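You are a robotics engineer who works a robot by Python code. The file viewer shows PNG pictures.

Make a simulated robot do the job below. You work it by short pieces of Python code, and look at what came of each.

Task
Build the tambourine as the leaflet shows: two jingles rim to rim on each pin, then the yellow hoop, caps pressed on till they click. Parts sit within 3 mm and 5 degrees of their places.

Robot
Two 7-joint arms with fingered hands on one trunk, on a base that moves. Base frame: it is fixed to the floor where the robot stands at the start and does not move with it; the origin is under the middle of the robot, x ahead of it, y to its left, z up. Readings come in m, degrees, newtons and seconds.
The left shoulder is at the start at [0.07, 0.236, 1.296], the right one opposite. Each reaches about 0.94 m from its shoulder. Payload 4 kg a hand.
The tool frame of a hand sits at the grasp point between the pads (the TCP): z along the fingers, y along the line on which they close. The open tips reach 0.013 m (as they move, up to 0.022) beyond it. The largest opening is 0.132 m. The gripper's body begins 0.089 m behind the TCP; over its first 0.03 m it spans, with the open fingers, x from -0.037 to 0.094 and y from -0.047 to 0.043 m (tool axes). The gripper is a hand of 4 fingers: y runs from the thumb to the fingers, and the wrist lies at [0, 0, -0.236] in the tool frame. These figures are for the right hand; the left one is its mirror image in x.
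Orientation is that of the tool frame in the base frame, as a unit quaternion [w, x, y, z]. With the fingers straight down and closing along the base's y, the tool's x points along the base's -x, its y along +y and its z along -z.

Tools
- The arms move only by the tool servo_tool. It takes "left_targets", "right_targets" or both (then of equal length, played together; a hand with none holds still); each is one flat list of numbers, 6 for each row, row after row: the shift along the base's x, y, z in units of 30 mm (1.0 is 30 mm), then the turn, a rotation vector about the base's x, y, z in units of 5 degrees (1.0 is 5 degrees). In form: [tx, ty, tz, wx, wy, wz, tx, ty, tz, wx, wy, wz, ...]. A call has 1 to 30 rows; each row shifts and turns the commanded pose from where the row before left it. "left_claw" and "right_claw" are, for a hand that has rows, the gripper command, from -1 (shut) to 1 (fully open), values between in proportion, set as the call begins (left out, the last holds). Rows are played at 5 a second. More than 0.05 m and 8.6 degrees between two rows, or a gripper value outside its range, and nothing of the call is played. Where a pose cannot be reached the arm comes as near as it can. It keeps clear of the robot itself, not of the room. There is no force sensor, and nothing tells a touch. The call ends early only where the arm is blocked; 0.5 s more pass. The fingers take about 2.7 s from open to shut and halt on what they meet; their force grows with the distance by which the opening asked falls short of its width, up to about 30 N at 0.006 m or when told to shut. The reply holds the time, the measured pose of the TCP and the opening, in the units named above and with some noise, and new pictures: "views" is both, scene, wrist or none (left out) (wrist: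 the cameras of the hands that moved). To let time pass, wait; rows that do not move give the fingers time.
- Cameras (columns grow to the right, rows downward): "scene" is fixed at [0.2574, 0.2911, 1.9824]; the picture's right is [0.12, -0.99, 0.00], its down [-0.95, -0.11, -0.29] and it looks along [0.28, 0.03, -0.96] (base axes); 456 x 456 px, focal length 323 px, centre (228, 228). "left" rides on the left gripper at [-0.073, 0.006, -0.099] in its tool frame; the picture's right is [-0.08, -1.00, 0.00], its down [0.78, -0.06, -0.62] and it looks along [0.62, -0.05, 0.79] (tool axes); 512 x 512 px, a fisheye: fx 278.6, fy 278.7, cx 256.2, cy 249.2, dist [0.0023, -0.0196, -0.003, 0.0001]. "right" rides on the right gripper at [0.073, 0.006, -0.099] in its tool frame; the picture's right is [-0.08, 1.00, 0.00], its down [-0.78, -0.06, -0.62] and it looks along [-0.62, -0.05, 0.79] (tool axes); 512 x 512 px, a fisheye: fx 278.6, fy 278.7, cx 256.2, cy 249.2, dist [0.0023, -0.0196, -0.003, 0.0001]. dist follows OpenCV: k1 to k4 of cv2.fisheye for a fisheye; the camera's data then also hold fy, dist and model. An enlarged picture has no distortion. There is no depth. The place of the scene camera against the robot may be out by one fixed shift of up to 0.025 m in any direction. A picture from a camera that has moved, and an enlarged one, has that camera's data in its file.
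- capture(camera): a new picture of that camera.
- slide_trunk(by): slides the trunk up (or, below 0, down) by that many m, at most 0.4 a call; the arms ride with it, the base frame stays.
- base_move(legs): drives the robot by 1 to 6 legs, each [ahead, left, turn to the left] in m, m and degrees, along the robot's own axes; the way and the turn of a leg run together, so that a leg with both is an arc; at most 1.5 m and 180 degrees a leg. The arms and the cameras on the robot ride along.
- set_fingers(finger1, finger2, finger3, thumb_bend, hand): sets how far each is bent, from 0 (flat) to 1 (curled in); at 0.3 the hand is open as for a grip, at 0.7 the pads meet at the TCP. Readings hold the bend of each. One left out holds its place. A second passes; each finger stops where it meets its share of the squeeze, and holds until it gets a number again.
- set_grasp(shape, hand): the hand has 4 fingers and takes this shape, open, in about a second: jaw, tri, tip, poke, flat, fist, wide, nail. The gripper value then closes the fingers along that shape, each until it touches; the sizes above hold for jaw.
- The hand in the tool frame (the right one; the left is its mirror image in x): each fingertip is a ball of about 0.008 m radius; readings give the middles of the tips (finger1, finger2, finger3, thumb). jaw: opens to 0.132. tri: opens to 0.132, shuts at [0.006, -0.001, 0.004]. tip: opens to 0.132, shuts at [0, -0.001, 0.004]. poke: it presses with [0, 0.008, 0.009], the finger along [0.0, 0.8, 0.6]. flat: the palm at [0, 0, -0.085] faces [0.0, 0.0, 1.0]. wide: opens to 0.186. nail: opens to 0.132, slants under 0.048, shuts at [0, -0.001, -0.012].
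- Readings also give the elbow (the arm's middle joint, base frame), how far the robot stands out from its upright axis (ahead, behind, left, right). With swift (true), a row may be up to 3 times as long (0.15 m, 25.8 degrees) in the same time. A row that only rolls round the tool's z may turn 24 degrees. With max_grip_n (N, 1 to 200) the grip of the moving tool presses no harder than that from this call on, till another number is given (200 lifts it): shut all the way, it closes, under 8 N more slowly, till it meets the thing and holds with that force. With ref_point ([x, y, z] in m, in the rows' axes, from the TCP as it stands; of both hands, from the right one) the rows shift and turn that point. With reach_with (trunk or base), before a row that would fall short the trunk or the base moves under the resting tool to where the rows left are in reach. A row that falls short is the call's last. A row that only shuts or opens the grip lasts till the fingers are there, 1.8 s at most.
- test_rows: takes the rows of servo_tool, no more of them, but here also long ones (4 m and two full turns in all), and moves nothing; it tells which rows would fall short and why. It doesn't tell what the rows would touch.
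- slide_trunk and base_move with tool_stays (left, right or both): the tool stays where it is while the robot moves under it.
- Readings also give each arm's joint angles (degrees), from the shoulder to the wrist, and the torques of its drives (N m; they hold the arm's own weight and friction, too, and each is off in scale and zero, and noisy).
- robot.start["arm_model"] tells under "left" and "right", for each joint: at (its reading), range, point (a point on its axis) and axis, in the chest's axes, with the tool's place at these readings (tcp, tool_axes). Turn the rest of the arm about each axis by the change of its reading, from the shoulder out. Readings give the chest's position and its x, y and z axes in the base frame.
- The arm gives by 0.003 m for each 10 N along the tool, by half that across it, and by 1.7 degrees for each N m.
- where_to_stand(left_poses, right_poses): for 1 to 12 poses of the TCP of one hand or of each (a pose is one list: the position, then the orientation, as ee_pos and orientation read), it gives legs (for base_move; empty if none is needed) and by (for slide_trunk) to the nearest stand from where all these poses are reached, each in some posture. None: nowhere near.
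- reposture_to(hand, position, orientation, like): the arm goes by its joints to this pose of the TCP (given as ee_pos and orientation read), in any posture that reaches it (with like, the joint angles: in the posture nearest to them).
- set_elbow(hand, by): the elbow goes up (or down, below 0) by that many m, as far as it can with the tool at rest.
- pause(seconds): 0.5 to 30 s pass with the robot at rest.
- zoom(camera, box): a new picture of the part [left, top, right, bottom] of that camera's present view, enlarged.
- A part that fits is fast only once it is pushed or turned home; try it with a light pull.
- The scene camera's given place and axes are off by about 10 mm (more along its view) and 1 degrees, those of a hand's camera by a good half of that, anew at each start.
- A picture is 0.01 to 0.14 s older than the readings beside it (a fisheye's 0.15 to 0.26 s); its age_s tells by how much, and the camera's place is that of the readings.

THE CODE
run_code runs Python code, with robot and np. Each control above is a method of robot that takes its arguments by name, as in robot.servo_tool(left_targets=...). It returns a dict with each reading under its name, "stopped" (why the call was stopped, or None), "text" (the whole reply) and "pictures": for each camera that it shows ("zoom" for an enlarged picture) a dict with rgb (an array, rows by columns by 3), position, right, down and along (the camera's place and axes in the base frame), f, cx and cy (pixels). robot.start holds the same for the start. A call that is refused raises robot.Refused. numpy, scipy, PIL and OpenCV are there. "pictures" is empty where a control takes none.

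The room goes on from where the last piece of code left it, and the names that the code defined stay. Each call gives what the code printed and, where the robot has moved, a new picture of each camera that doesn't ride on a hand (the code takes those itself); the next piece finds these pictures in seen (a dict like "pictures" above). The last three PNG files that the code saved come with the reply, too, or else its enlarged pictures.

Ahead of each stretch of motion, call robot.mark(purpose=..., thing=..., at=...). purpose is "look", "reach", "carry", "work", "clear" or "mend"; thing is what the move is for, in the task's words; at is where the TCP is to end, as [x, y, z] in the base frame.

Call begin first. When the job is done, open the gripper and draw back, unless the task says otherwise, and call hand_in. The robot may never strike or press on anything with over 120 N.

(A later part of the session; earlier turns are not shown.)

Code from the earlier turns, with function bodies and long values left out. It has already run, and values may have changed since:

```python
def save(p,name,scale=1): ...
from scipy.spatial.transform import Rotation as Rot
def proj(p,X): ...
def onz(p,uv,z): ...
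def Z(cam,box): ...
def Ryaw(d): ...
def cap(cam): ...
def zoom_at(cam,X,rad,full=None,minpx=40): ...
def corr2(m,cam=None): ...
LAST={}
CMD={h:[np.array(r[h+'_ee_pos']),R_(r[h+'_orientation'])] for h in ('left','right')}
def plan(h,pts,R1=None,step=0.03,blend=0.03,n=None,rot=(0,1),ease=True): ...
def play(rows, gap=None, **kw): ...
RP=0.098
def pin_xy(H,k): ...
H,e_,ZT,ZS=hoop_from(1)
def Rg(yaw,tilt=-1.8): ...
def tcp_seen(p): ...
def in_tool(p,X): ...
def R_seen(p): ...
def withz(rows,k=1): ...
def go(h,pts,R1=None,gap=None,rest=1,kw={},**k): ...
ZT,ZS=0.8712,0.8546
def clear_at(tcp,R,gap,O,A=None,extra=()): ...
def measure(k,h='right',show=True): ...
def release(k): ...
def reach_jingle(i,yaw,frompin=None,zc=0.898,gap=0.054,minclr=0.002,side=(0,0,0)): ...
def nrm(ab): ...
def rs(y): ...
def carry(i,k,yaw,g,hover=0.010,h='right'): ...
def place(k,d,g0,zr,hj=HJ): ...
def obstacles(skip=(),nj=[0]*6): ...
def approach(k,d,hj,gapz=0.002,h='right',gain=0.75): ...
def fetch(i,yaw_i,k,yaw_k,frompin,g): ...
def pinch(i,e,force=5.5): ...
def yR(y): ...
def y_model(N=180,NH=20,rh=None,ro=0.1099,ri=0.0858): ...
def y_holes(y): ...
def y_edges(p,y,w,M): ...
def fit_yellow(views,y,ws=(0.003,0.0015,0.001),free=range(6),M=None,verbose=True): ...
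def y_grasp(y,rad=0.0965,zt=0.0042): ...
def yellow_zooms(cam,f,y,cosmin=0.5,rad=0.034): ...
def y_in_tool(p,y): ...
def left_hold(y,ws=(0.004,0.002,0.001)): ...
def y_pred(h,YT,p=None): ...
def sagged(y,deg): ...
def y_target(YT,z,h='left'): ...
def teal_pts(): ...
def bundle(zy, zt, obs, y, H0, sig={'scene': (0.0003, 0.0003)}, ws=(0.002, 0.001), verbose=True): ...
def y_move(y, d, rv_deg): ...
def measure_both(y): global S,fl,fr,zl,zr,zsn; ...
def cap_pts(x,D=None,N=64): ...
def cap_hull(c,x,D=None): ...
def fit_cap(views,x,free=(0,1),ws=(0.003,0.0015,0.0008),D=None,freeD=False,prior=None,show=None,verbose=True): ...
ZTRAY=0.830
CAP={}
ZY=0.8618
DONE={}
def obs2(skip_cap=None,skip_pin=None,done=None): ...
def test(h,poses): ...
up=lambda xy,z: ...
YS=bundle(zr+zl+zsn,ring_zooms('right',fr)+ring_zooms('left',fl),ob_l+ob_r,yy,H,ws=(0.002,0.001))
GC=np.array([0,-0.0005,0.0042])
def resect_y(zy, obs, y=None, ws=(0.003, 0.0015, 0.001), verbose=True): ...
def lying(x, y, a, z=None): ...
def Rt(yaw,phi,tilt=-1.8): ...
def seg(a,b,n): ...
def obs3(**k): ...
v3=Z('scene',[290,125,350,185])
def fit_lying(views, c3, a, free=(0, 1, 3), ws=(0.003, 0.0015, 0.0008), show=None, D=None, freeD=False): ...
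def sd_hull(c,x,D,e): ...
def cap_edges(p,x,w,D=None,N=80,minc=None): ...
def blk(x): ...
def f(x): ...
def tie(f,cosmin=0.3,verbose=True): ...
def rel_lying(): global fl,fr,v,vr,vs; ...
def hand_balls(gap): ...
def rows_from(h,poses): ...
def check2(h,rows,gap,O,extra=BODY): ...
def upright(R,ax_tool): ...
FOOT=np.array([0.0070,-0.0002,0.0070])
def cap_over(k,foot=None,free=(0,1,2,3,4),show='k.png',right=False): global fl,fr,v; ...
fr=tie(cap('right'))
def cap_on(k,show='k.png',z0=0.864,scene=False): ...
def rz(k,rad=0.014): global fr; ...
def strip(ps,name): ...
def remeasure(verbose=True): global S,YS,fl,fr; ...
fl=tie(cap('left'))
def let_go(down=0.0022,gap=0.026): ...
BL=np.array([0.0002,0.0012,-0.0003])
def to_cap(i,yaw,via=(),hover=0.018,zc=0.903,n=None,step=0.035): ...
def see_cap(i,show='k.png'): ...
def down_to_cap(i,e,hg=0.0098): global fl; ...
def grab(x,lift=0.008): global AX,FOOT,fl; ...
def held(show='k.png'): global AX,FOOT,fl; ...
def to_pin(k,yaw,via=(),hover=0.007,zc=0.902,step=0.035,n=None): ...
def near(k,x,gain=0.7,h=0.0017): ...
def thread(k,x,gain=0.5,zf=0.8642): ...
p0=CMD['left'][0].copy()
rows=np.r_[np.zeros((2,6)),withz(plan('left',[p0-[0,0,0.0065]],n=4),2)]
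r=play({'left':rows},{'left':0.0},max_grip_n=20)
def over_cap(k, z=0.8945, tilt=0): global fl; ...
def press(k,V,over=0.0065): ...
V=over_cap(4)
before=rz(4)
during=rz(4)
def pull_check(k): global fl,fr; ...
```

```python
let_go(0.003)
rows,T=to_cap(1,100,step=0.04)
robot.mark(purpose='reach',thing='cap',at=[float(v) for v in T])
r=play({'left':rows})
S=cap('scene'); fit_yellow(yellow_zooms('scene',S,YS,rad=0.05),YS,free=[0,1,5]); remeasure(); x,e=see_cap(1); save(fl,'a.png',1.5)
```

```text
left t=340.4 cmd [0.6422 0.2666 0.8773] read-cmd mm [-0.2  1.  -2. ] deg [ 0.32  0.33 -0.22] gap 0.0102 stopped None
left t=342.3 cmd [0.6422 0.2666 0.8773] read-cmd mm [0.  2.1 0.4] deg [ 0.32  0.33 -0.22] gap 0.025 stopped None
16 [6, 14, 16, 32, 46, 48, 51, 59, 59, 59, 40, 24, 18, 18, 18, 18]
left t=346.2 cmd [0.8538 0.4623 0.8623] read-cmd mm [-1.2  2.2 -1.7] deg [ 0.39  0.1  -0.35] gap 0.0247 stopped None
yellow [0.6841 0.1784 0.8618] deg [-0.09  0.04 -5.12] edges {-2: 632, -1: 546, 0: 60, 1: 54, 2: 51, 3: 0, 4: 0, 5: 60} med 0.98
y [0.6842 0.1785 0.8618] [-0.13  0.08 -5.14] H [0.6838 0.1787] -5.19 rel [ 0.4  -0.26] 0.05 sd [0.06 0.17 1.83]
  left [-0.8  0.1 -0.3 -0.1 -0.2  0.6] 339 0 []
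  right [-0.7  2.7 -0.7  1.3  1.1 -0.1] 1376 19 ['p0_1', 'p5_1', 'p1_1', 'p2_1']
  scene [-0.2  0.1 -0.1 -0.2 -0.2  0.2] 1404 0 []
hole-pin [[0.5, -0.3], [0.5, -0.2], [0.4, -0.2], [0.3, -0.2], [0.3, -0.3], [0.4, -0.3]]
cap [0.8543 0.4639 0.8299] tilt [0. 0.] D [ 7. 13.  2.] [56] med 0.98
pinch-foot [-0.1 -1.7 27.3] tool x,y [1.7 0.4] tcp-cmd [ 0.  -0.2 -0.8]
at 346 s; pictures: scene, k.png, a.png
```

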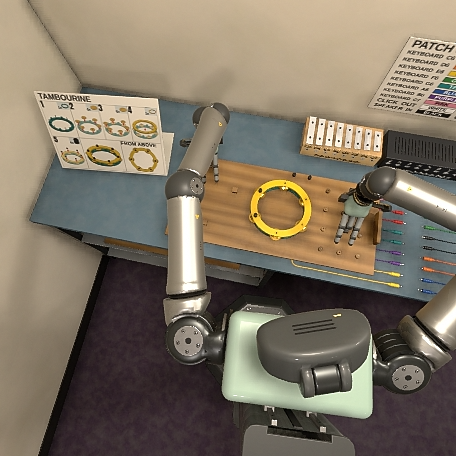

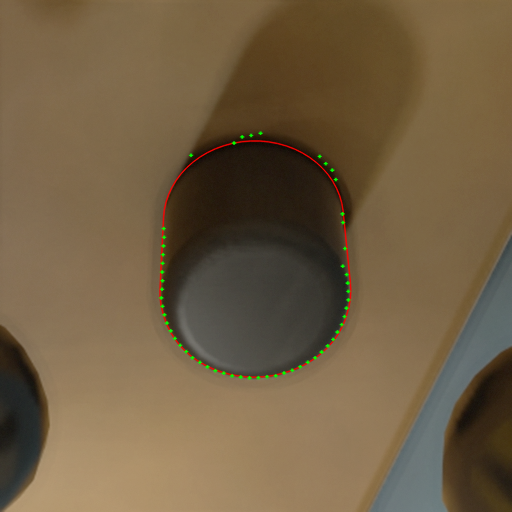

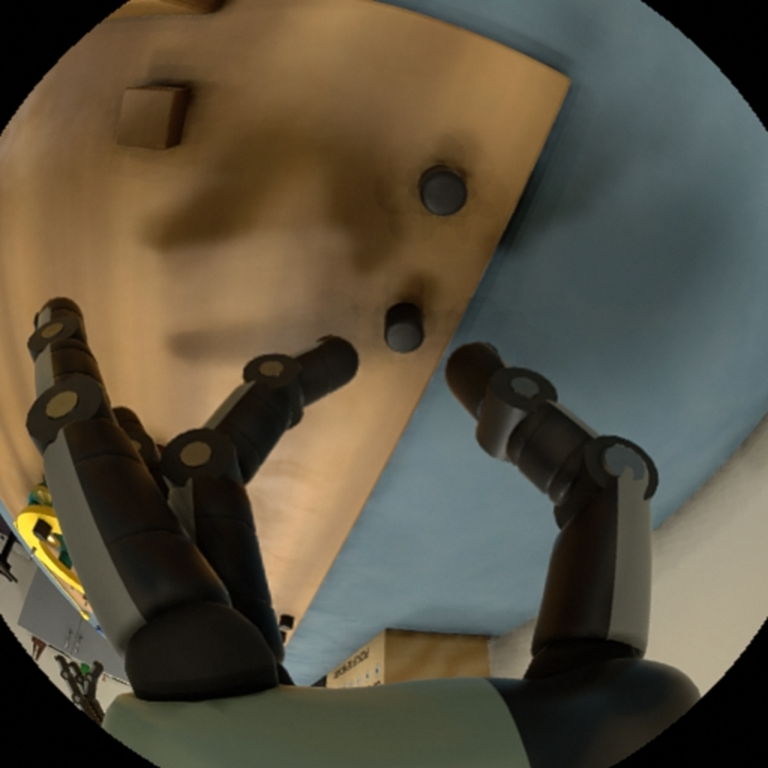

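```python
for i in (0,1):
    v=zoom_at('left',CAP[i][:3]+[0,0,0.006],0.016,fl); xx=fit_cap([v],CAP[i],free=(0,1,2),ws=(0.003,0.0015,0.0008,0.0005),show=f'k{i}.png')
    xx=fit_cap([v],CAP[i],free=(0,1),ws=(0.003,0.0015,0.0008,0.0005),freeD=True)
print(LAST['left_ee_pos'],tcp_seen(fl))
```

```text
cap [0.8533 0.513  0.8278] tilt [0. 0.] D [ 7. 13.  2.] [71] med 0.56
cap [0.853  0.5133 0.83  ] tilt [0. 0.] D [ 6.94 13.74  3.5 ] [71] med 0.44
cap [0.8546 0.463  0.8286] tilt [0. 0.] D [ 7. 13.  2.] [65] med 0.61
cap [0.8542 0.4642 0.83  ] tilt [0. 0.] D [ 6.84 14.05  2.43] [73] med 0.35
[0.8526, 0.4645, 0.8606] [0.8538 0.4621 0.8615]
at 346 s; pictures: k0.png, k1.png
```

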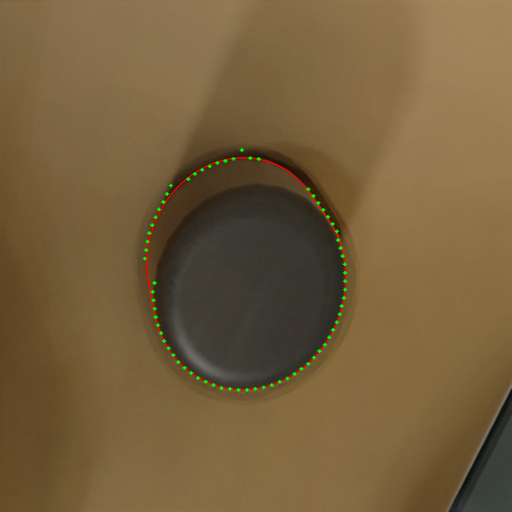

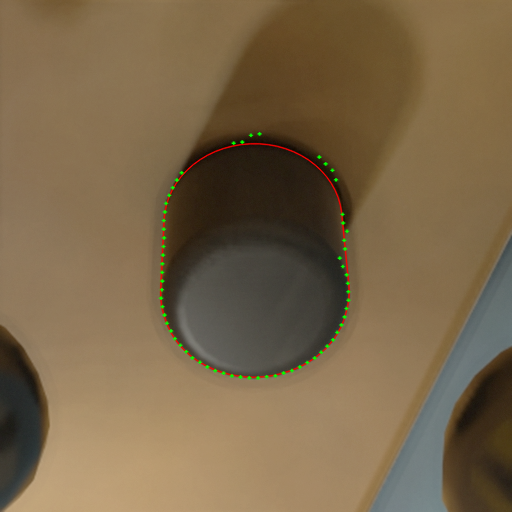

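```python
CAP[1][:2]=[0.8544,0.4637]; CAP[0][:2]=[0.8531,0.5132]
e=np.array([-0.0002,-0.0015,0.0278]); x,e=down_to_cap(1,e)
for i in (0,1):
    v=zoom_at('left',CAP[i][:3]+[0,0,0.006],0.016,fl); xx=fit_cap([v],CAP[i],free=(0,1,2),ws=(0.003,0.0015,0.0008,0.0005),D=[0.00696,0.013,0.002])
fr=cap('right'); save(zoom_at('right',CAP[1][:3]+[0,0,0.008],0.02,fr),'a.png',2)
```

```text
left t=347.9 cmd [0.8539 0.4633 0.8443] read-cmd mm [-0.2  3.9 -1.4] deg [ 0.23  0.09 -0.19] gap 0.0247 stopped None
  view [ 0.2 -0.5 -1.5 -0.3 -1.  -0.1] 209 []
cap [0.8557 0.463  0.8285] tilt [0. 0.] D [ 7. 13.  2.] [41] med 0.18
pinch-foot [-1.1  1.6 10.5] tool x,y [-1.8  0.9] tcp-cmd [ 0.2  1.2 -1.1]
cap [0.8541 0.5138 0.8295] tilt [0. 0.] D [ 6.96 13.    2.  ] [77] med 0.57
cap [0.8555 0.4634 0.829 ] tilt [0. 0.] D [ 6.96 13.    2.  ] [42] med 0.15
at 348 s; pictures: scene, k.png, a.png
```

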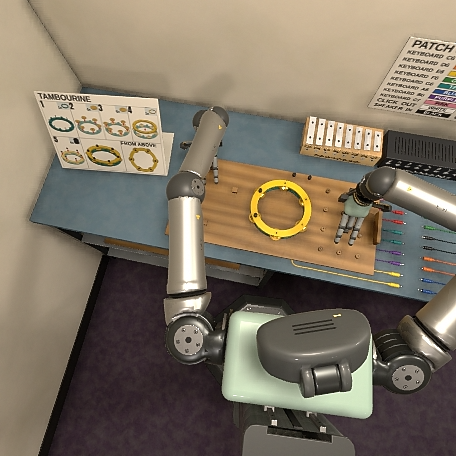

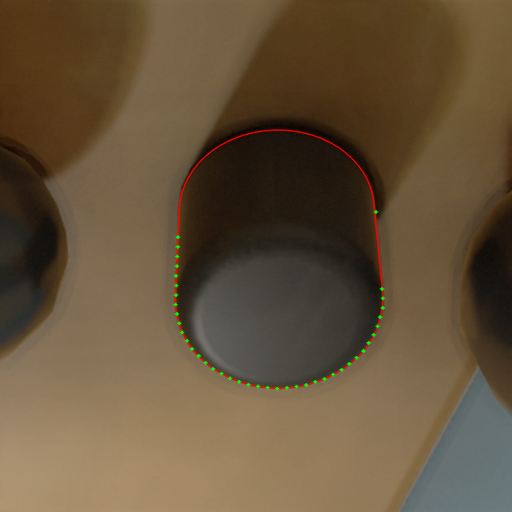

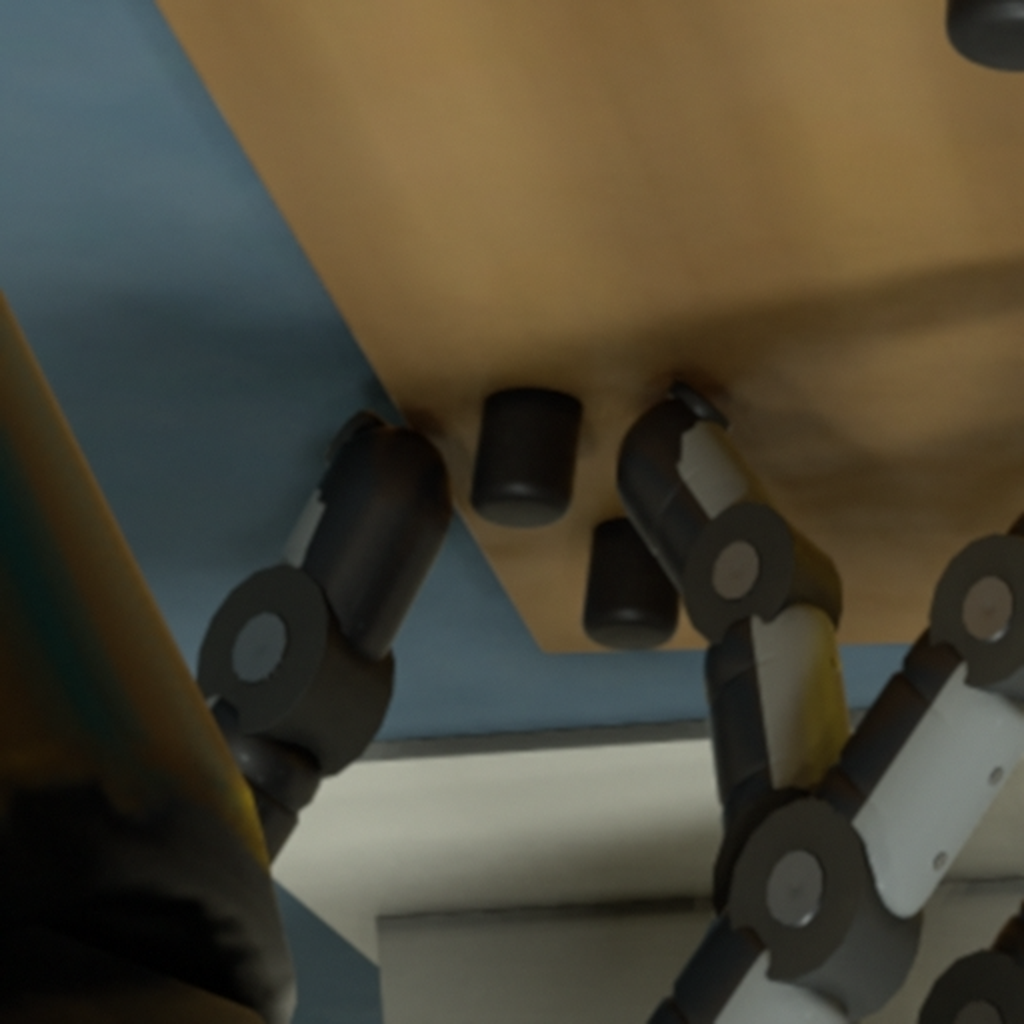

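```python
v=zoom_at('left',CAP[1][:3]+[0,0,0.006],0.016,fl); x=fit_cap([v],np.r_[x[:2],0.8296,0,0],free=(0,1),ws=(0.002,0.001,0.0005),D=[0.00696,0.013,0.002])
KT=5; CI=1; x=grab(x)
if LAST['left_finger_gap']>0.007 and abs(FOOT[0])<0.002:
    rows,T=to_pin(5,95,step=0.04); r=play({'left':rows}); print(r['left_fingertips'])
    x=cap_over(5,right=True,show='k2.png')
```

```text
cap [0.8554 0.4639 0.8296] tilt [0. 0.] D [ 6.96 13.    2.  ] [51] med 0.43
left t=348.8 cmd [0.8539 0.4633 0.8443] read-cmd mm [-0.1  3.9 -1.3] deg [ 0.23  0.09 -0.19] gap 0.013 stopped None
left t=350.1 cmd [0.8539 0.4633 0.8523] read-cmd mm [-0.7  1.4 -0.8] deg [ 0.23  0.09 -0.19] gap 0.0102 stopped None
[[-0.0228, 0.0937, -0.0038], [0.0008, 0.008, 0.0053], [0.0234, 0.0941, -0.0045], [-0.0001, -0.0199, 0.0045]] [0.12, 0.7, 0.09, 0.64]
cap [0.8543 0.4621 0.8377] tilt [-0.5  0.6] D [ 7. 13.  2.] [10] med 0.86
foot in tool [ 2.1 -0.5 13.5] axis [-0.0104  0.0172 -0.9998]
at 350 s; pictures: scene, k.png
```

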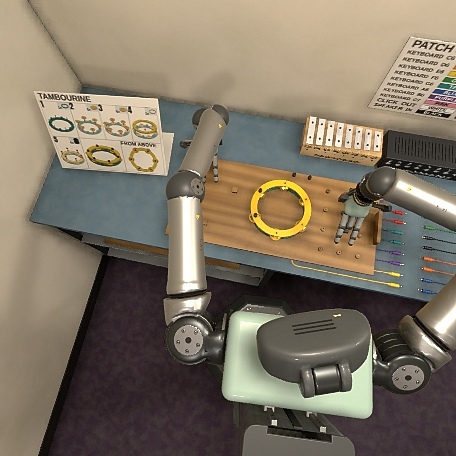

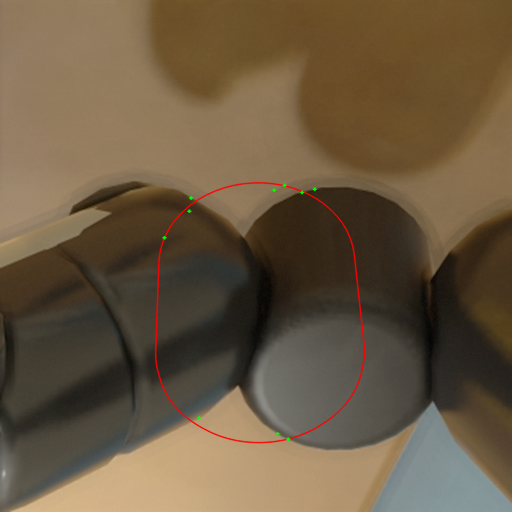

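```python
def mid_y(): f=LAST['left_fingertips']; return (f[1][1]-0.008+f[3][1]+0.0093)/2
FOOT=np.array([0.0012,mid_y()-0.0003,0.0138]); AX=np.array([0,0.03,-1.]); x=held()
fr=cap('right'); save(zoom_at('right',x[:3]+[0,0,0.008],0.02,fr),'a.png',2)
```

```text
cap [0.8595 0.4636 0.8386] tilt [-0. -0.] D [ 7. 13.  2.] [43] med 0.19
foot in tool [ 1.4 -5.9 12.5] axis [-0.0043  0.0296 -0.9996]
at 350 s; pictures: k.png, a.png
```

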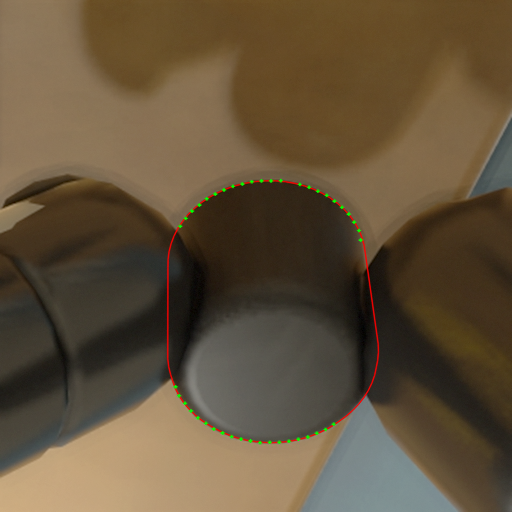

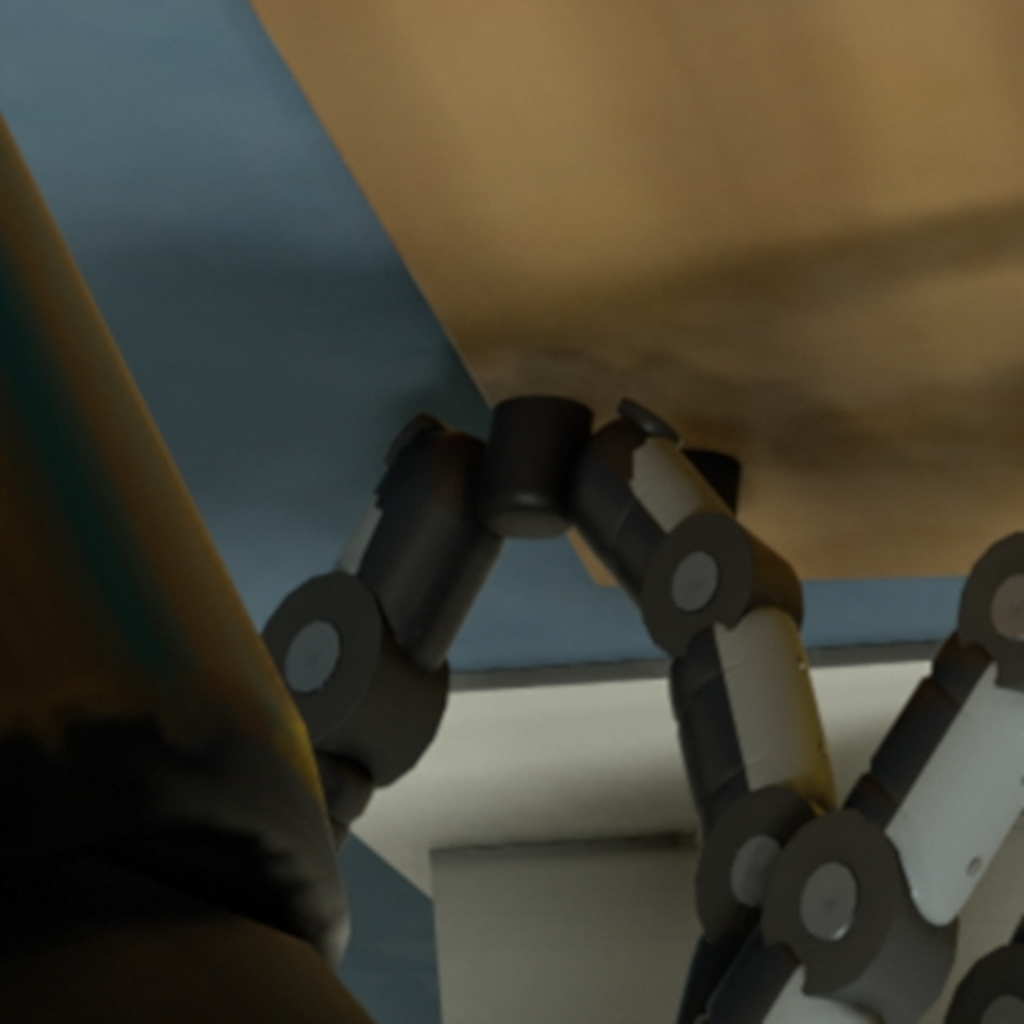

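```python
rows,T=to_pin(5,95,step=0.035); r=play({'left':rows}); print(r['left_fingertips'])
FOOT[1]=mid_y()-0.0003
x=cap_over(5,right=True)
```

```text
23 [12, 21, 36, 54, 58, 55, 52, 52, 47, 33, 19, 28, 15, 19, 29, 28, 22, 19, 11, 8, 8, 8, 8]
left t=355.5 cmd [0.5804 0.1873 0.8912] read-cmd mm [-0.3  1.4 -1.3] deg [0.32 0.24 0.26] gap 0.0102 stopped None
[[-0.0224, 0.0895, -0.0024], [0.0008, 0.008, 0.0053], [0.0231, 0.0959, -0.0063], [-0.0001, -0.0199, 0.0045]]
  view [-0.4  2.2 -1.6 -0.9 -0.3  0.5] 537 ['p0_1', 'p2_1']
cap [0.5839 0.1871 0.8782] tilt [0.9 0.3] D [ 7. 13.  2.] [51, 50] med 0.34
foot-pin [-2.3 -0.5  7. ] in tool [ 1.9 -5.9 13. ] tcp-cmd [-2.1  1.1  0.2]
at 356 s; pictures: scene, k.png
```

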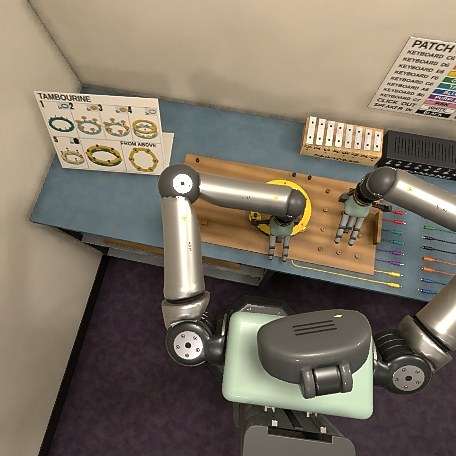

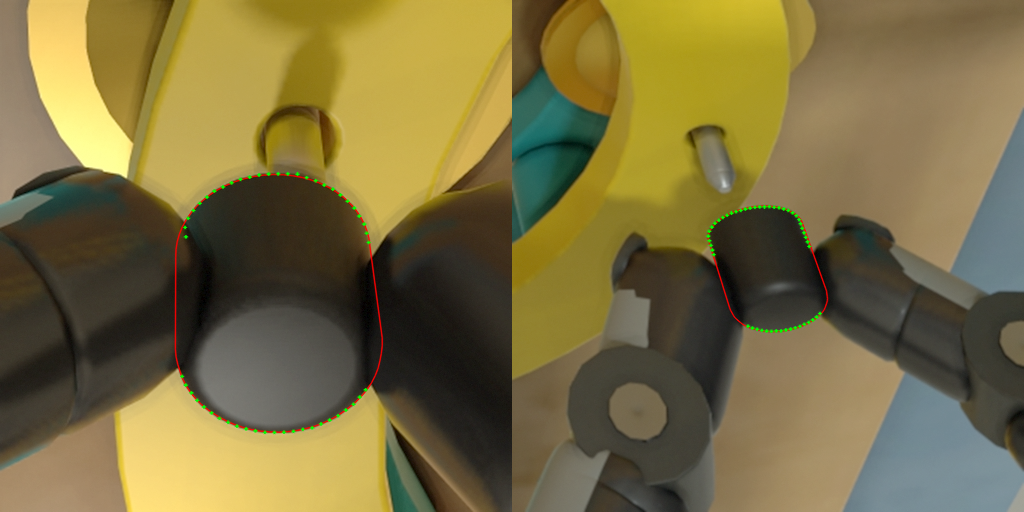

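```python
FOOT=in_tool(fl,x[:3])
x=near(5,x,gain=0.75); e=x[:3]-up(pin_xy(H,5),ZT)
if np.linalg.norm(e[:2])<0.0014 and e[2]>-0.0005: x=thread(5,x,zf=0.865)
```

```text
left t=357.0 cmd [0.5821 0.1877 0.8859] read-cmd mm [-0.6  0.8 -0.6] deg [0.32 0.08 0.26] gap 0.0102 stopped None
  view [ 1.1  4.2 -1.7  0.2 -0.2  1.4] 559 ['p0_1', 'p2_1']
cap [0.587  0.1868 0.8721] tilt [1.1 0.4] D [ 7. 13.  2.] [48, 44] med 0.3
foot-pin [ 0.8 -0.8  0.9] in tool [ 1.8 -5.9 12.9] tcp-cmd [-0.7  0.4 -0.7]
left t=358.5 cmd [0.5817 0.1881 0.8788] read-cmd mm [ 0.2  1.3 -0.3] deg [0.32 0.08 0.26] gap 0.0101 stopped None
  view [ 0.7  2.2 -1.6 -0.3 -0.5  0.1] 547 ['p0_1', 'p2_1']
cap [0.5865 0.1877 0.8657] tilt [0.8 0.9] D [ 7. 13.  2.] [48, 46] med 0.38
foot-pin [ 0.3  0.1 -5.5] in tool [ 1.8 -5.6 12.8] tcp-cmd [-0.6  0.9 -0.1]
at 359 s; pictures: scene, k.png
```

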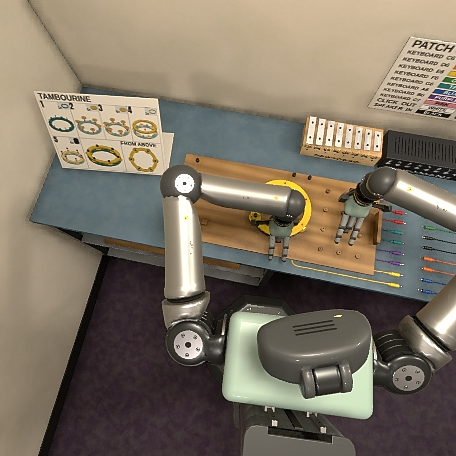

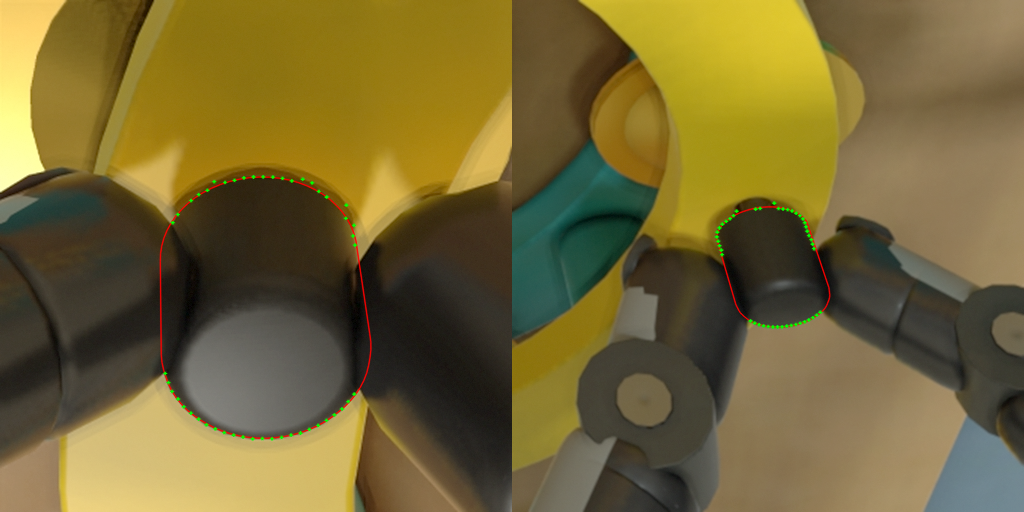

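```python
def over_cap(k,z=0.8945):
    global fl
    pin=pin_xy(H,k); off=in_tool(fl,up(pin,0.866)); gap=0.024+2*abs(off[1]+0.0007)
    robot.mark(purpose='work',thing='cap',at=[float(v) for v in up(pin,0.887)])
    p0,R=CMD['left']; p0=p0.copy(); R1=R*Rot.from_euler('x',1.8,degrees=True); b=tcp_seen(fl)-p0; T=up(pin,z)-R1.apply([0,-0.0015,0])-np.r_[(b[:2]+BL[:2])/2,0]
    play({'left':np.zeros((1,6))},{'left':gap})
    go('left',[p0+[0,0,0.008],T],R1,n=4,rest=1,blend=0.003)
    play({'left':np.zeros((1,6))},{'left':0.0},max_grip_n=200)
    fl=tie(cap('left'),verbose=False); V=tcp_seen(fl)+R_seen(fl).apply([0,-0.0015,0.012]); print('V-pin',np.round((V-up(pin,0.8765))*1000,1)); return V
def press_home(k):
    V=over_cap(k); print(LAST['left_joint torques']); before=rz(k)
    if np.linalg.norm(V[:2]-pin_xy(H,k))<0.003: press(k,V)
    during=rz(k); strip([before,during],'b.png')
press_home(5)
```

```text
left t=360.2 cmd [0.5817 0.1881 0.8788] read-cmd mm [ 0.2  1.3 -0.3] deg [0.32 0.08 0.26] gap 0.0331 stopped None
left t=361.4 cmd [0.5849 0.1864 0.8945] read-cmd mm [0.3 1.5 0. ] deg [-0.01  0.16  0.27] gap 0.0323 stopped None
left t=363.1 cmd [0.5849 0.1864 0.8945] read-cmd mm [ 0.4  1.6 -0.2] deg [-0.01  0.16  0.27] gap 0.0 stopped None
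V-pin [ 0.1 -0.4  5.3]
[19.93, 1.9, 10.61, -0.97, -0.09, 0.06, 0.14]
left t=364.9 cmd [0.5848 0.1866 0.8814] read-cmd mm [-0.9  1.5  6.5] deg [-0.16 -0.01  0.27] gap 0.0 stopped None
[14.03, 1.0, 5.08, -0.45, 0.33, -0.27, 0.11]
at 365 s; pictures: scene, b.png
```

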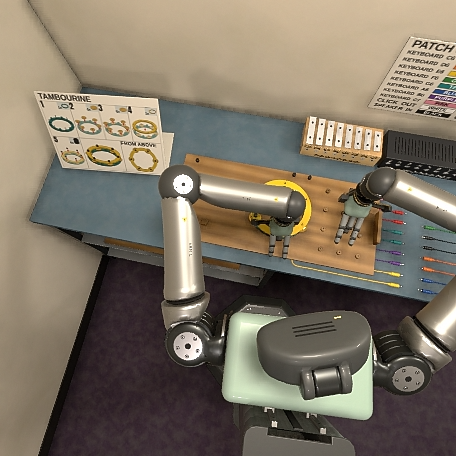

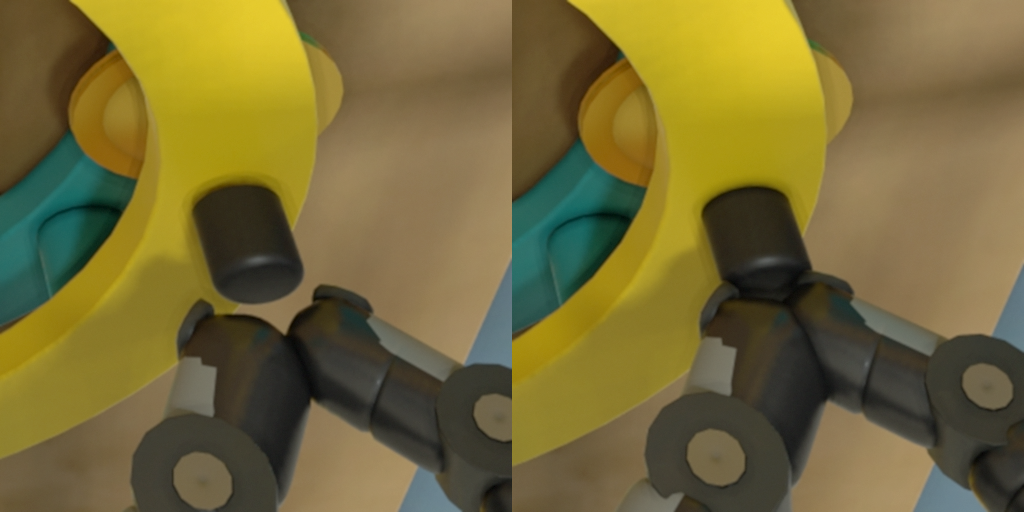

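```python
DONE[5]=1; pull_check(5)
```

```text
left t=365.9 cmd [0.5848 0.1866 0.8924] read-cmd mm [ 0.8  2.  -0.7] deg [-0.01  0.16  0.27] gap 0.0 stopped None
left t=367.2 cmd [0.5848 0.1866 0.8924] read-cmd mm [ 1.   2.1 -0.8] deg [-0.01  0.16  0.27] gap 0.0249 stopped None
cap [0.5867 0.1872 0.8623] tilt [2.1 0.2] D [ 7. 13.  2.] [79, 80] med 0.57
foot off pin mm [0.  0.2] over hoop 0.55
left t=368.5 cmd [0.5855 0.1861 0.8774] read-cmd mm [ 0.9  1.3 -1.6] deg [-0.01  0.16  0.27] gap 0.0249 stopped None
pinch-foot [-0.3 -0.  10.3]
left t=370.0 cmd [0.5855 0.1861 0.8774] read-cmd mm [ 1.4  1.3 -0. ] deg [-0.01  0.16  0.27] gap 0.0121 stopped None
yellow [0.6847 0.1773 0.8618] deg [-0.09 -0.17 -5.01] edges {-2: 529, -1: 433, 0: 51, 1: 48, 2: 64, 3: 9, 4: 0, 5: 0} med 0.64
left t=371.3 cmd [0.5855 0.1861 0.8809] read-cmd mm [ 1.4  2.2 -2.7] deg [-0.01  0.16  0.27] gap 0.0091 stopped None
yellow [0.6846 0.1772 0.8622] deg [-0.07  0.04 -5.01] edges {-2: 535, -1: 435, 0: 52, 1: 48, 2: 66, 3: 6, 4: 0, 5: 0} med 0.62
hoop rise at each pin mm [0.6 0.2 0.  0.2 0.6 0.8]
at 371 s; pictures: scene, k.png, a.png
```

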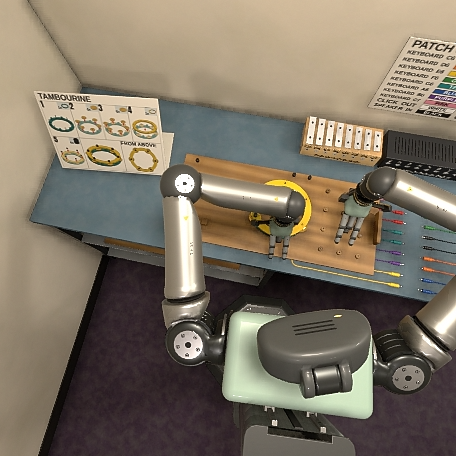

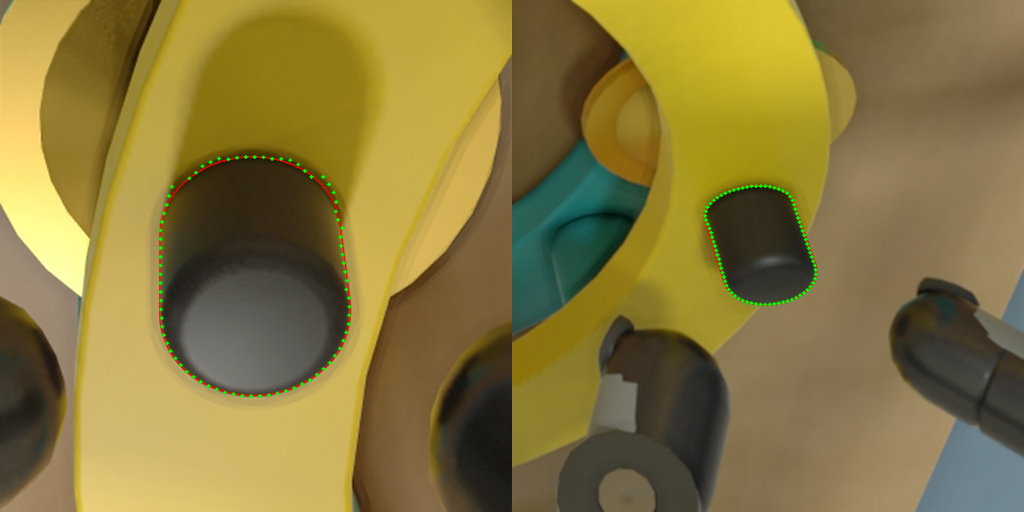

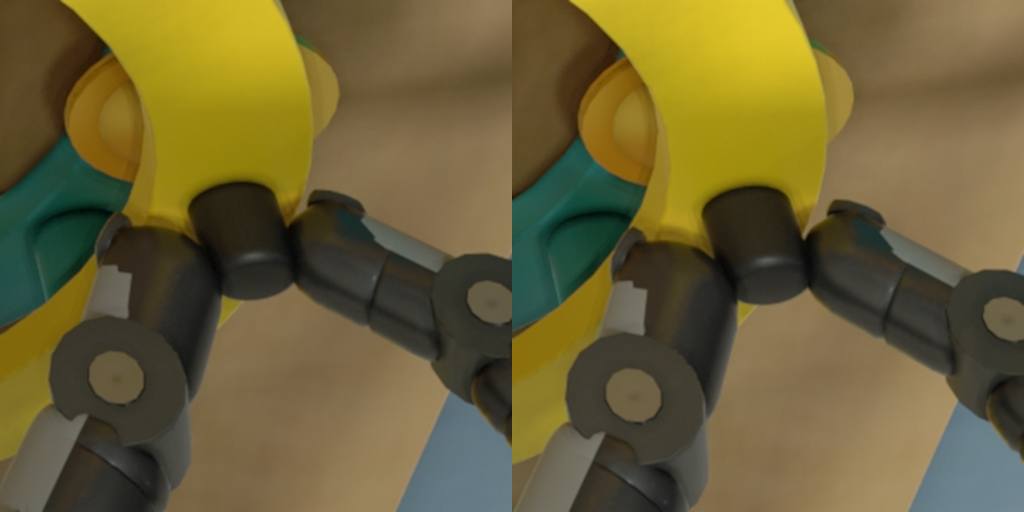

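```python
def test2(posesL,posesR):
    a=rows_from('left',posesL); b=rows_from('right',posesR); b=np.r_[b,np.zeros((len(a)-len(b),6))]
    return robot.test_rows(left_targets=[float(v) for v in a.ravel()],right_targets=[float(v) for v in b.ravel()])['text']
for y5 in (150,135,120):
    L=[(up(CMD['left'][0],0.90),Rg(95)),(up(CAP[0],0.90),Rg(120)),(up(CAP[0],0.844),Rg(120)),(up(CAP[0],0.90),Rg(120)),(up(pin_xy(H,0),0.90),Rg(120)),(up(pin_xy(H,0),0.875),Rg(120)),(up(pin_xy(H,0),0.90),Rg(120)),(up(CAP[5],0.90),Rg(y5)),(up(CAP[5],0.844),Rg(y5)),(up(CAP[5],0.90),Rg(y5)),(up(pin_xy(H,1),0.875),Rg(y5)),(up(CAP[4],0.90),Rg(150)),(up(CAP[4],0.844),Rg(150)),(up(pin_xy(H,2),0.875),Rg(175))]
    for RP_ in ([0.66,-0.03,0.935],[0.60,-0.12,0.95]):
        print(y5,RP_,test2(L,[(np.array(RP_),Ryaw(80))]).split('left fingertips')[0][:330])
yaws=np.arange(100,215,5); print('     ',yaws)
for i in (0,4,5):
    O=obs2(skip_cap=i,done={3:2,4:3,5:1}); print('cap',i,[int(1000*min(clear_at(np.r_[CAP[i][:2],0.8438],Rg(a),g,O)[0] for g in (0.012,0.026))) for a in yaws])
for k,done in ((0,(3,4,5)),(1,(3,4,5,0)),(2,(3,4,5,0,1))):
    O=obs2(skip_pin=k,done={j:j for j in done}); pk_=pin_xy(H,k)
    O=[o for o in O if o[4]!='jingle']+[(H[0]+RP*np.cos(an),H[1]+RP*np.sin(an),0.012,ZY,'hoop') for an in np.radians(np.arange(0,360,3)) if np.hypot(H[0]+RP*np.cos(an)-pk_[0],H[1]+RP*np.sin(an)-pk_[1])>0.05]
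    print('pin',k,[int(1000*min(clear_at(np.r_[pk_,0.8755],Rg(a,0),g,O)[0] for g in (0.012,0.026))) for a in yaws])
```

```text
150 [0.66, -0.03, 0.935] left hand would fall short: row 8, 9, 10, 13 (row 8: the arm would meet the robot's body; short by 0.027 m and 4.0 degrees; another posture of the arm reaches the last pose; with reach_with the robot looks for a place from which the rows are in reach)

150 [0.6, -0.12, 0.95] left hand would fall short: row 8, 9, 10, 13 (row 8: the arm would meet the robot's body; short by 0.028 m and 4.0 degrees; another posture of the arm reaches the last pose; with reach_with the robot looks for a place from which the rows are in reach)

135 [0.66, -0.03, 0.935] left hand would fall short: row 8, 9, 10 (row 8: the arm would meet the robot's body; short by 0.029 m and 2.0 degrees; another posture of the arm reaches the last pose; with reach_with the robot looks for a place from which the rows are in reach)

135 [0.6, -0.12, 0.95] left hand would fall short: row 8, 9, 10, 13 (row 8: the arm would meet the robot's body; short by 0.031 m and 2.0 degrees; another posture of the arm reaches the last pose; with reach_with the robot looks for a place from which the rows are in reach)

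120 [0.66, -0.03, 0.935] left hand would fall short: row 8, 9, 10, 13 (row 8: the arm would meet the robot's body; short by 0.034 m and 0.0 degrees; another posture of the arm reaches the last pose; with reach_with the robot looks for a place from which the rows are in reach)

120 [0.6, -0.12, 0.95] left hand would fall short: row 8, 9, 10, 12 (row 8: the arm would meet the robot's body; short by 0.036 m and 0.0 degrees; another posture of the arm reaches the last pose; with reach_with the robot looks for a place from which the rows are in reach)

      [100 105 110 115 120 125 130 135 140 145 150 155 160 165 170 175 180 185 190 195 200 205 210]
cap 0 [0, 0, 4, 11, 18, 24, 31, 38, 45, 51, 50, 48, 45, 42, 39, 36, 33, 31, 28, 26, 24, 22, 21]
cap 4 [-9, -8, -7, -9, -9, -9, -9, -9, -3, 3, 7, 6, 5, 7, 7, 7, 7, 7, 5, 5, 3, -4, -9]
cap 5 [-9, -8, -8, 0, 1, -4, -7, -4, 1, 7, 5, 0, -5, -6, -2, 3, 10, 11, 12, 14, 8, 1, -6]
pin 0 [17, 18, 19, 21, 23, 24, 26, 28, 26, 24, 19, 16, 14, 14, 15, 18, 18, 17, 15, 14, 13, 12, 11]
pin 1 [-6, -3, 0, 0, 1, 4, 8, 13, 13, 13, 14, 15, 17, 18, 18, 15, 14, 14, 16, 20, 21, 24, 27]
pin 2 [26, 20, 14, 8, 2, -3, -6, -4, 0, 0, 2, -4, -6, -3, 0, 0, 1, 4, 8, 13, 13, 13, 14]
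at 371 s; pictures: scene
```

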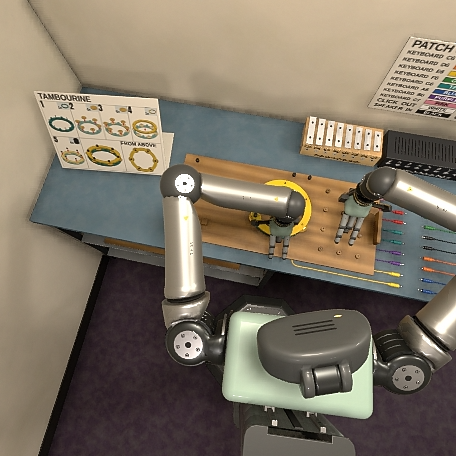

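```python
print(LAST['right_joint angles'],{k:v for k,v in LAST.items() if 'allow' in k})
yaws=np.arange(-60,215,10); print('     ',yaws.tolist())
for i in (4,5):
    O=obs2(skip_cap=i,done={3:2,4:3,5:1} if i==5 else {3:2,4:3,5:1,1:5}); print('cap',i,[int(1000*min(clear_at(np.r_[CAP[i][:2],0.8438],Rg(a),g,O)[0] for g in (0.012,0.026))) for a in yaws])
for k,done in ((1,(3,4,5,0)),(2,(3,4,5,0,1))):
    O=obs2(skip_pin=k,done={j:j for j in done}); pk_=pin_xy(H,k)
    O=[o for o in O if o[4]!='jingle']+[(H[0]+RP*np.cos(an),H[1]+RP*np.sin(an),0.012,ZY,'hoop') for an in np.radians(np.arange(0,360,3)) if np.hypot(H[0]+RP*np.cos(an)-pk_[0],H[1]+RP*np.sin(an)-pk_[1])>0.05]
    print('pin',k,[int(1000*min(clear_at(np.r_[pk_,0.8755],Rg(a,0),g,O)[0] for g in (0.012,0.026))) for a in yaws])
def test_h(h,poses):
    t=robot.test_rows(**{h+'_targets':[float(v) for v in rows_from(h,poses).ravel()]})['text']; return t.split('\n')[0][:210]
for i in (5,4):
  for a in (-20,0,20,120,150,185):
    print(i,a,test_h('right',[(np.array([0.76,0.0,0.93]),Rg((85+a)/2)),(up(CAP[i],0.90),Rg(a)),(up(CAP[i],0.844),Rg(a))]))
for k,a in ((1,50),(1,150),(2,85),(2,100),(2,190)):
    print('pin',k,a,test_h('right',[(np.array([0.72,0.03,0.93]),Rg((85+a)/2)),(up(pin_xy(H,k),0.90),Rg(a)),(up(pin_xy(H,k),0.875),Rg(a))]))
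```

```text
[122.3, 35.2, -120.8, 110.0, -70.7, 20.5, -13.7] {"left joints allow a turn about the tool's z of": [190.0, -160.0]}
      [-60, -50, -40, -30, -20, -10, 0, 10, 20, 30, 40, 50, 60, 70, 80, 90, 100, 110, 120, 130, 140, 150, 160, 170, 180, 190, 200, 210]
cap 4 [-12, -12, -12, -9, 3, 17, 8, -5, -9, -9, -8, -9, -9, -8, -9, -9, -9, -7, -9, -9, -3, 10, 24, 21, 16, 11, 3, -9]
cap 5 [-12, -12, -12, -5, 5, 6, -8, -9, -9, -9, -9, -9, -9, -9, -9, -9, -9, -8, 1, -7, 1, 5, -5, -2, 10, 12, 8, -6]
pin 1 [0, 0, 3, 0, 0, 3, 14, 27, 31, 30, 26, 14, 2, -6, 0, 2, -6, 0, 1, 8, 13, 14, 17, 18, 14, 16, 21, 27]
pin 2 [9, 15, 13, 11, 8, 1, 0, -6, 2, 0, -6, 3, 14, 27, 31, 30, 26, 14, 2, -6, 0, 2, -6, 0, 1, 8, 13, 14]
5 -20 every row is in reach
5 0 every row is in reach
5 20 every row is in reach
5 120 every row is in reach
5 150 every row is in reach
5 185 every row is in reach
4 -20 every row is in reach
4 0 every row is in reach
4 20 every row is in reach
4 120 every row is in reach
4 150 every row is in reach
4 185 every row is in reach
pin 1 50 every row is in reach
pin 1 150 every row is in reach
pin 2 85 every row is in reach
pin 2 100 every row is in reach
pin 2 190 every row is in reach
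at 371 s; pictures: scene
```

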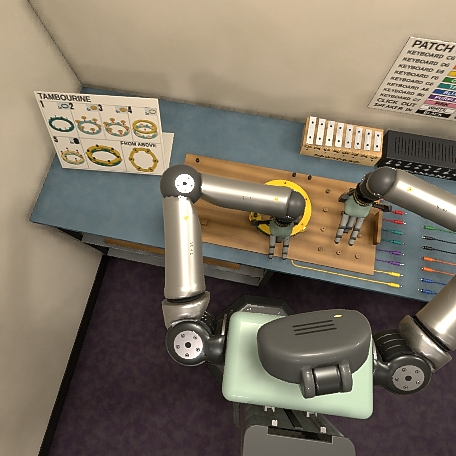

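```python
c=corr2(v3); B0_=onz(c,np.array([142,440])/2,0.822)[0]; B1_=onz(c,np.array([912,572])/2,0.822)[0]; print(B0_,B1_)
for z in (0.87,0.88,0.89,0.90,0.91): print(z,proj(c,np.r_[B0_[:2],z])[0]*2)
S=cap('scene'); vk=Z('scene',[300,110,420,230]); save(vk,'a.png',2)
```

```text
[0.9324 0.1175 0.822 ] [ 0.9158 -0.081   0.822 ]
0.87 [179.3517 344.59  ]
0.88 [187.488  323.8069]
0.89 [195.7531 302.6947]
0.9 [204.1502 281.2454]
0.91 [212.6825 259.4509]
at 371 s; pictures: a.png
```

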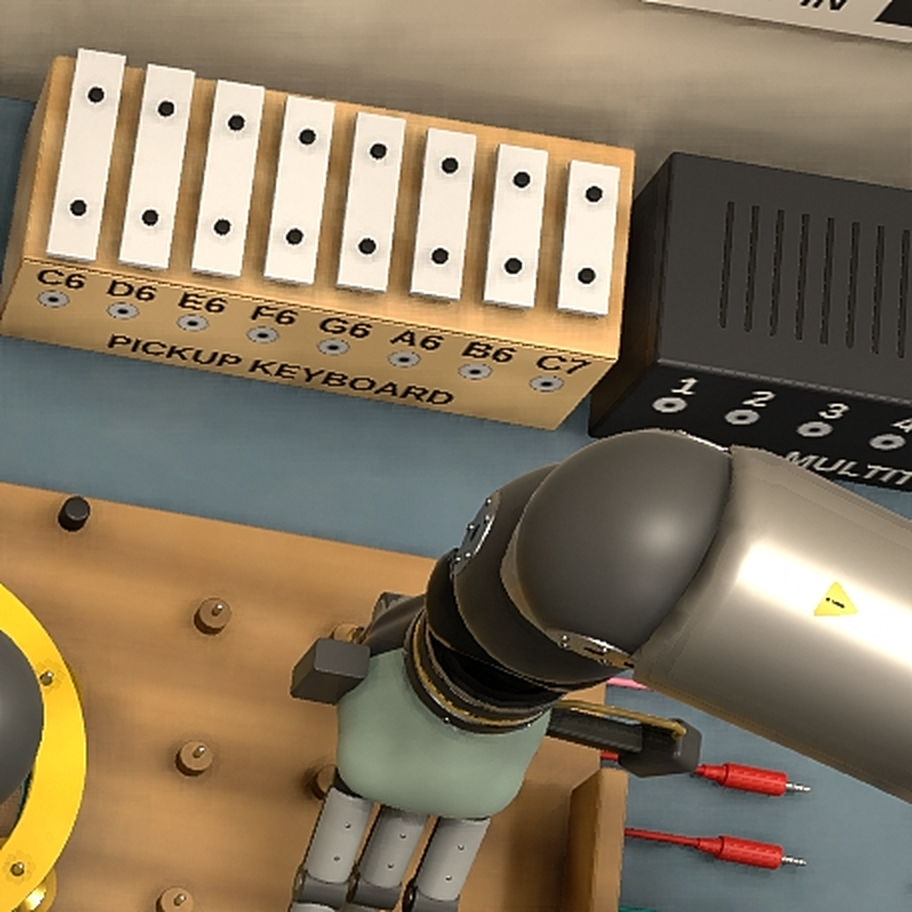

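```python
let_go(0.0025)
CAP[5][:2]=[0.8271,0.0763]; CAP[4][:2]=[0.8323,0.1355]
BL=np.array([0.0,0.0008,-0.0006]); HG=0.0102
rows,T=to_cap(0,135,step=0.04)
BR=np.array([-0.0016,-0.0013,0.0016]); Rr=Rg(185); TR=up(CAP[5],ZTRAY+HG)-Rr.apply(GC)-BR
rr=withz(plan('right',[np.r_[TR[:2],0.925],TR+[0,0,0.035]],Rr,n=20,rot=(0,0.9)),3); print(len(rr),[int(c[0]*1000) for c in check2('right',rr,0.06,obs3(skip_cap=5),extra=())])
n=max(len(rows),len(rr)); pad=lambda a:np.r_[a,np.zeros((n-len(a),6))]
print(robot.test_rows(left_targets=[float(v) for v in pad(rows).ravel()],right_targets=[float(v) for v in pad(rr).ravel()])['text'].split('\n')[0])
robot.mark(purpose='reach',thing='cap',at=[float(v) for v in T])
r=play({'left':rows,'right':rr},{'right':0.026})
remeasure(); x,e=see_cap(0); save(fl,'a.png',1.5); save(fr,'b.png',1.5)
```

```text
left t=372.2 cmd [0.5855 0.1861 0.8784] read-cmd mm [ 0.6  1.5 -0.1] deg [-0.01  0.16  0.27] gap 0.009 stopped None
left t=374.0 cmd [0.5855 0.1861 0.8784] read-cmd mm [0.6 1.7 0.1] deg [-0.01  0.16  0.27] gap 0.0249 stopped None
21 [5, 12, 16, 23, 20, 15, 20, 38, 36, 50, 59, 59, 59, 59, 54, 35, 23, 19, 19, 19, 19]
23 [76, 76, 77, 77, 76, 78, 76, 72, 69, 66, 64, 64, 64, 63, 53, 36, 32, 28, 24, 22, 22, 22, 22]
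every row is in reach
left t=379.5 cmd [0.8528 0.5121 0.863 ] read-cmd mm [-0.7  2.  -0.5] deg [ 0.24  0.14 -0.29] gap 0.0249 stopped None
right t=379.5 cmd [0.8287 0.0772 0.8778] read-cmd mm [-1.5 -0.2 -0.9] deg [ 0.3   0.2  -0.19] gap 0.0269 stopped None
y [0.6851 0.1773 0.8624] [-0.02  0.07 -4.95] H [0.6842 0.1774] -4.99 rel [ 0.87 -0.18] 0.04 sd [0.47 0.09 2.61]
  left [ 1.1  0.5  1.6 -0.   1.   0.4] 96 0 []
  right [-1.7  2.6 -0.2 -1.   1.6 -1.3] 1212 22 ['p2_1', 'p1_1', 'p0_1']
  scene [-0.5 -0.5 -0.3  0.2 -0.5  0.4] 1342 0 []
hole-pin [[0.9, -0.2], [0.9, -0.2], [0.9, -0.1], [0.8, -0.1], [0.8, -0.2], [0.9, -0.2]]
cap [0.8546 0.5147 0.8306] tilt [0. 0.] D [ 7. 13.  2.] [71] med 0.79
pinch-foot [-0.4  0.1 29.2] tool x,y [-0.4  0.2] tcp-cmd [1.1 2.3 1. ]
at 380 s; pictures: scene, k.png, a.png, b.png
```

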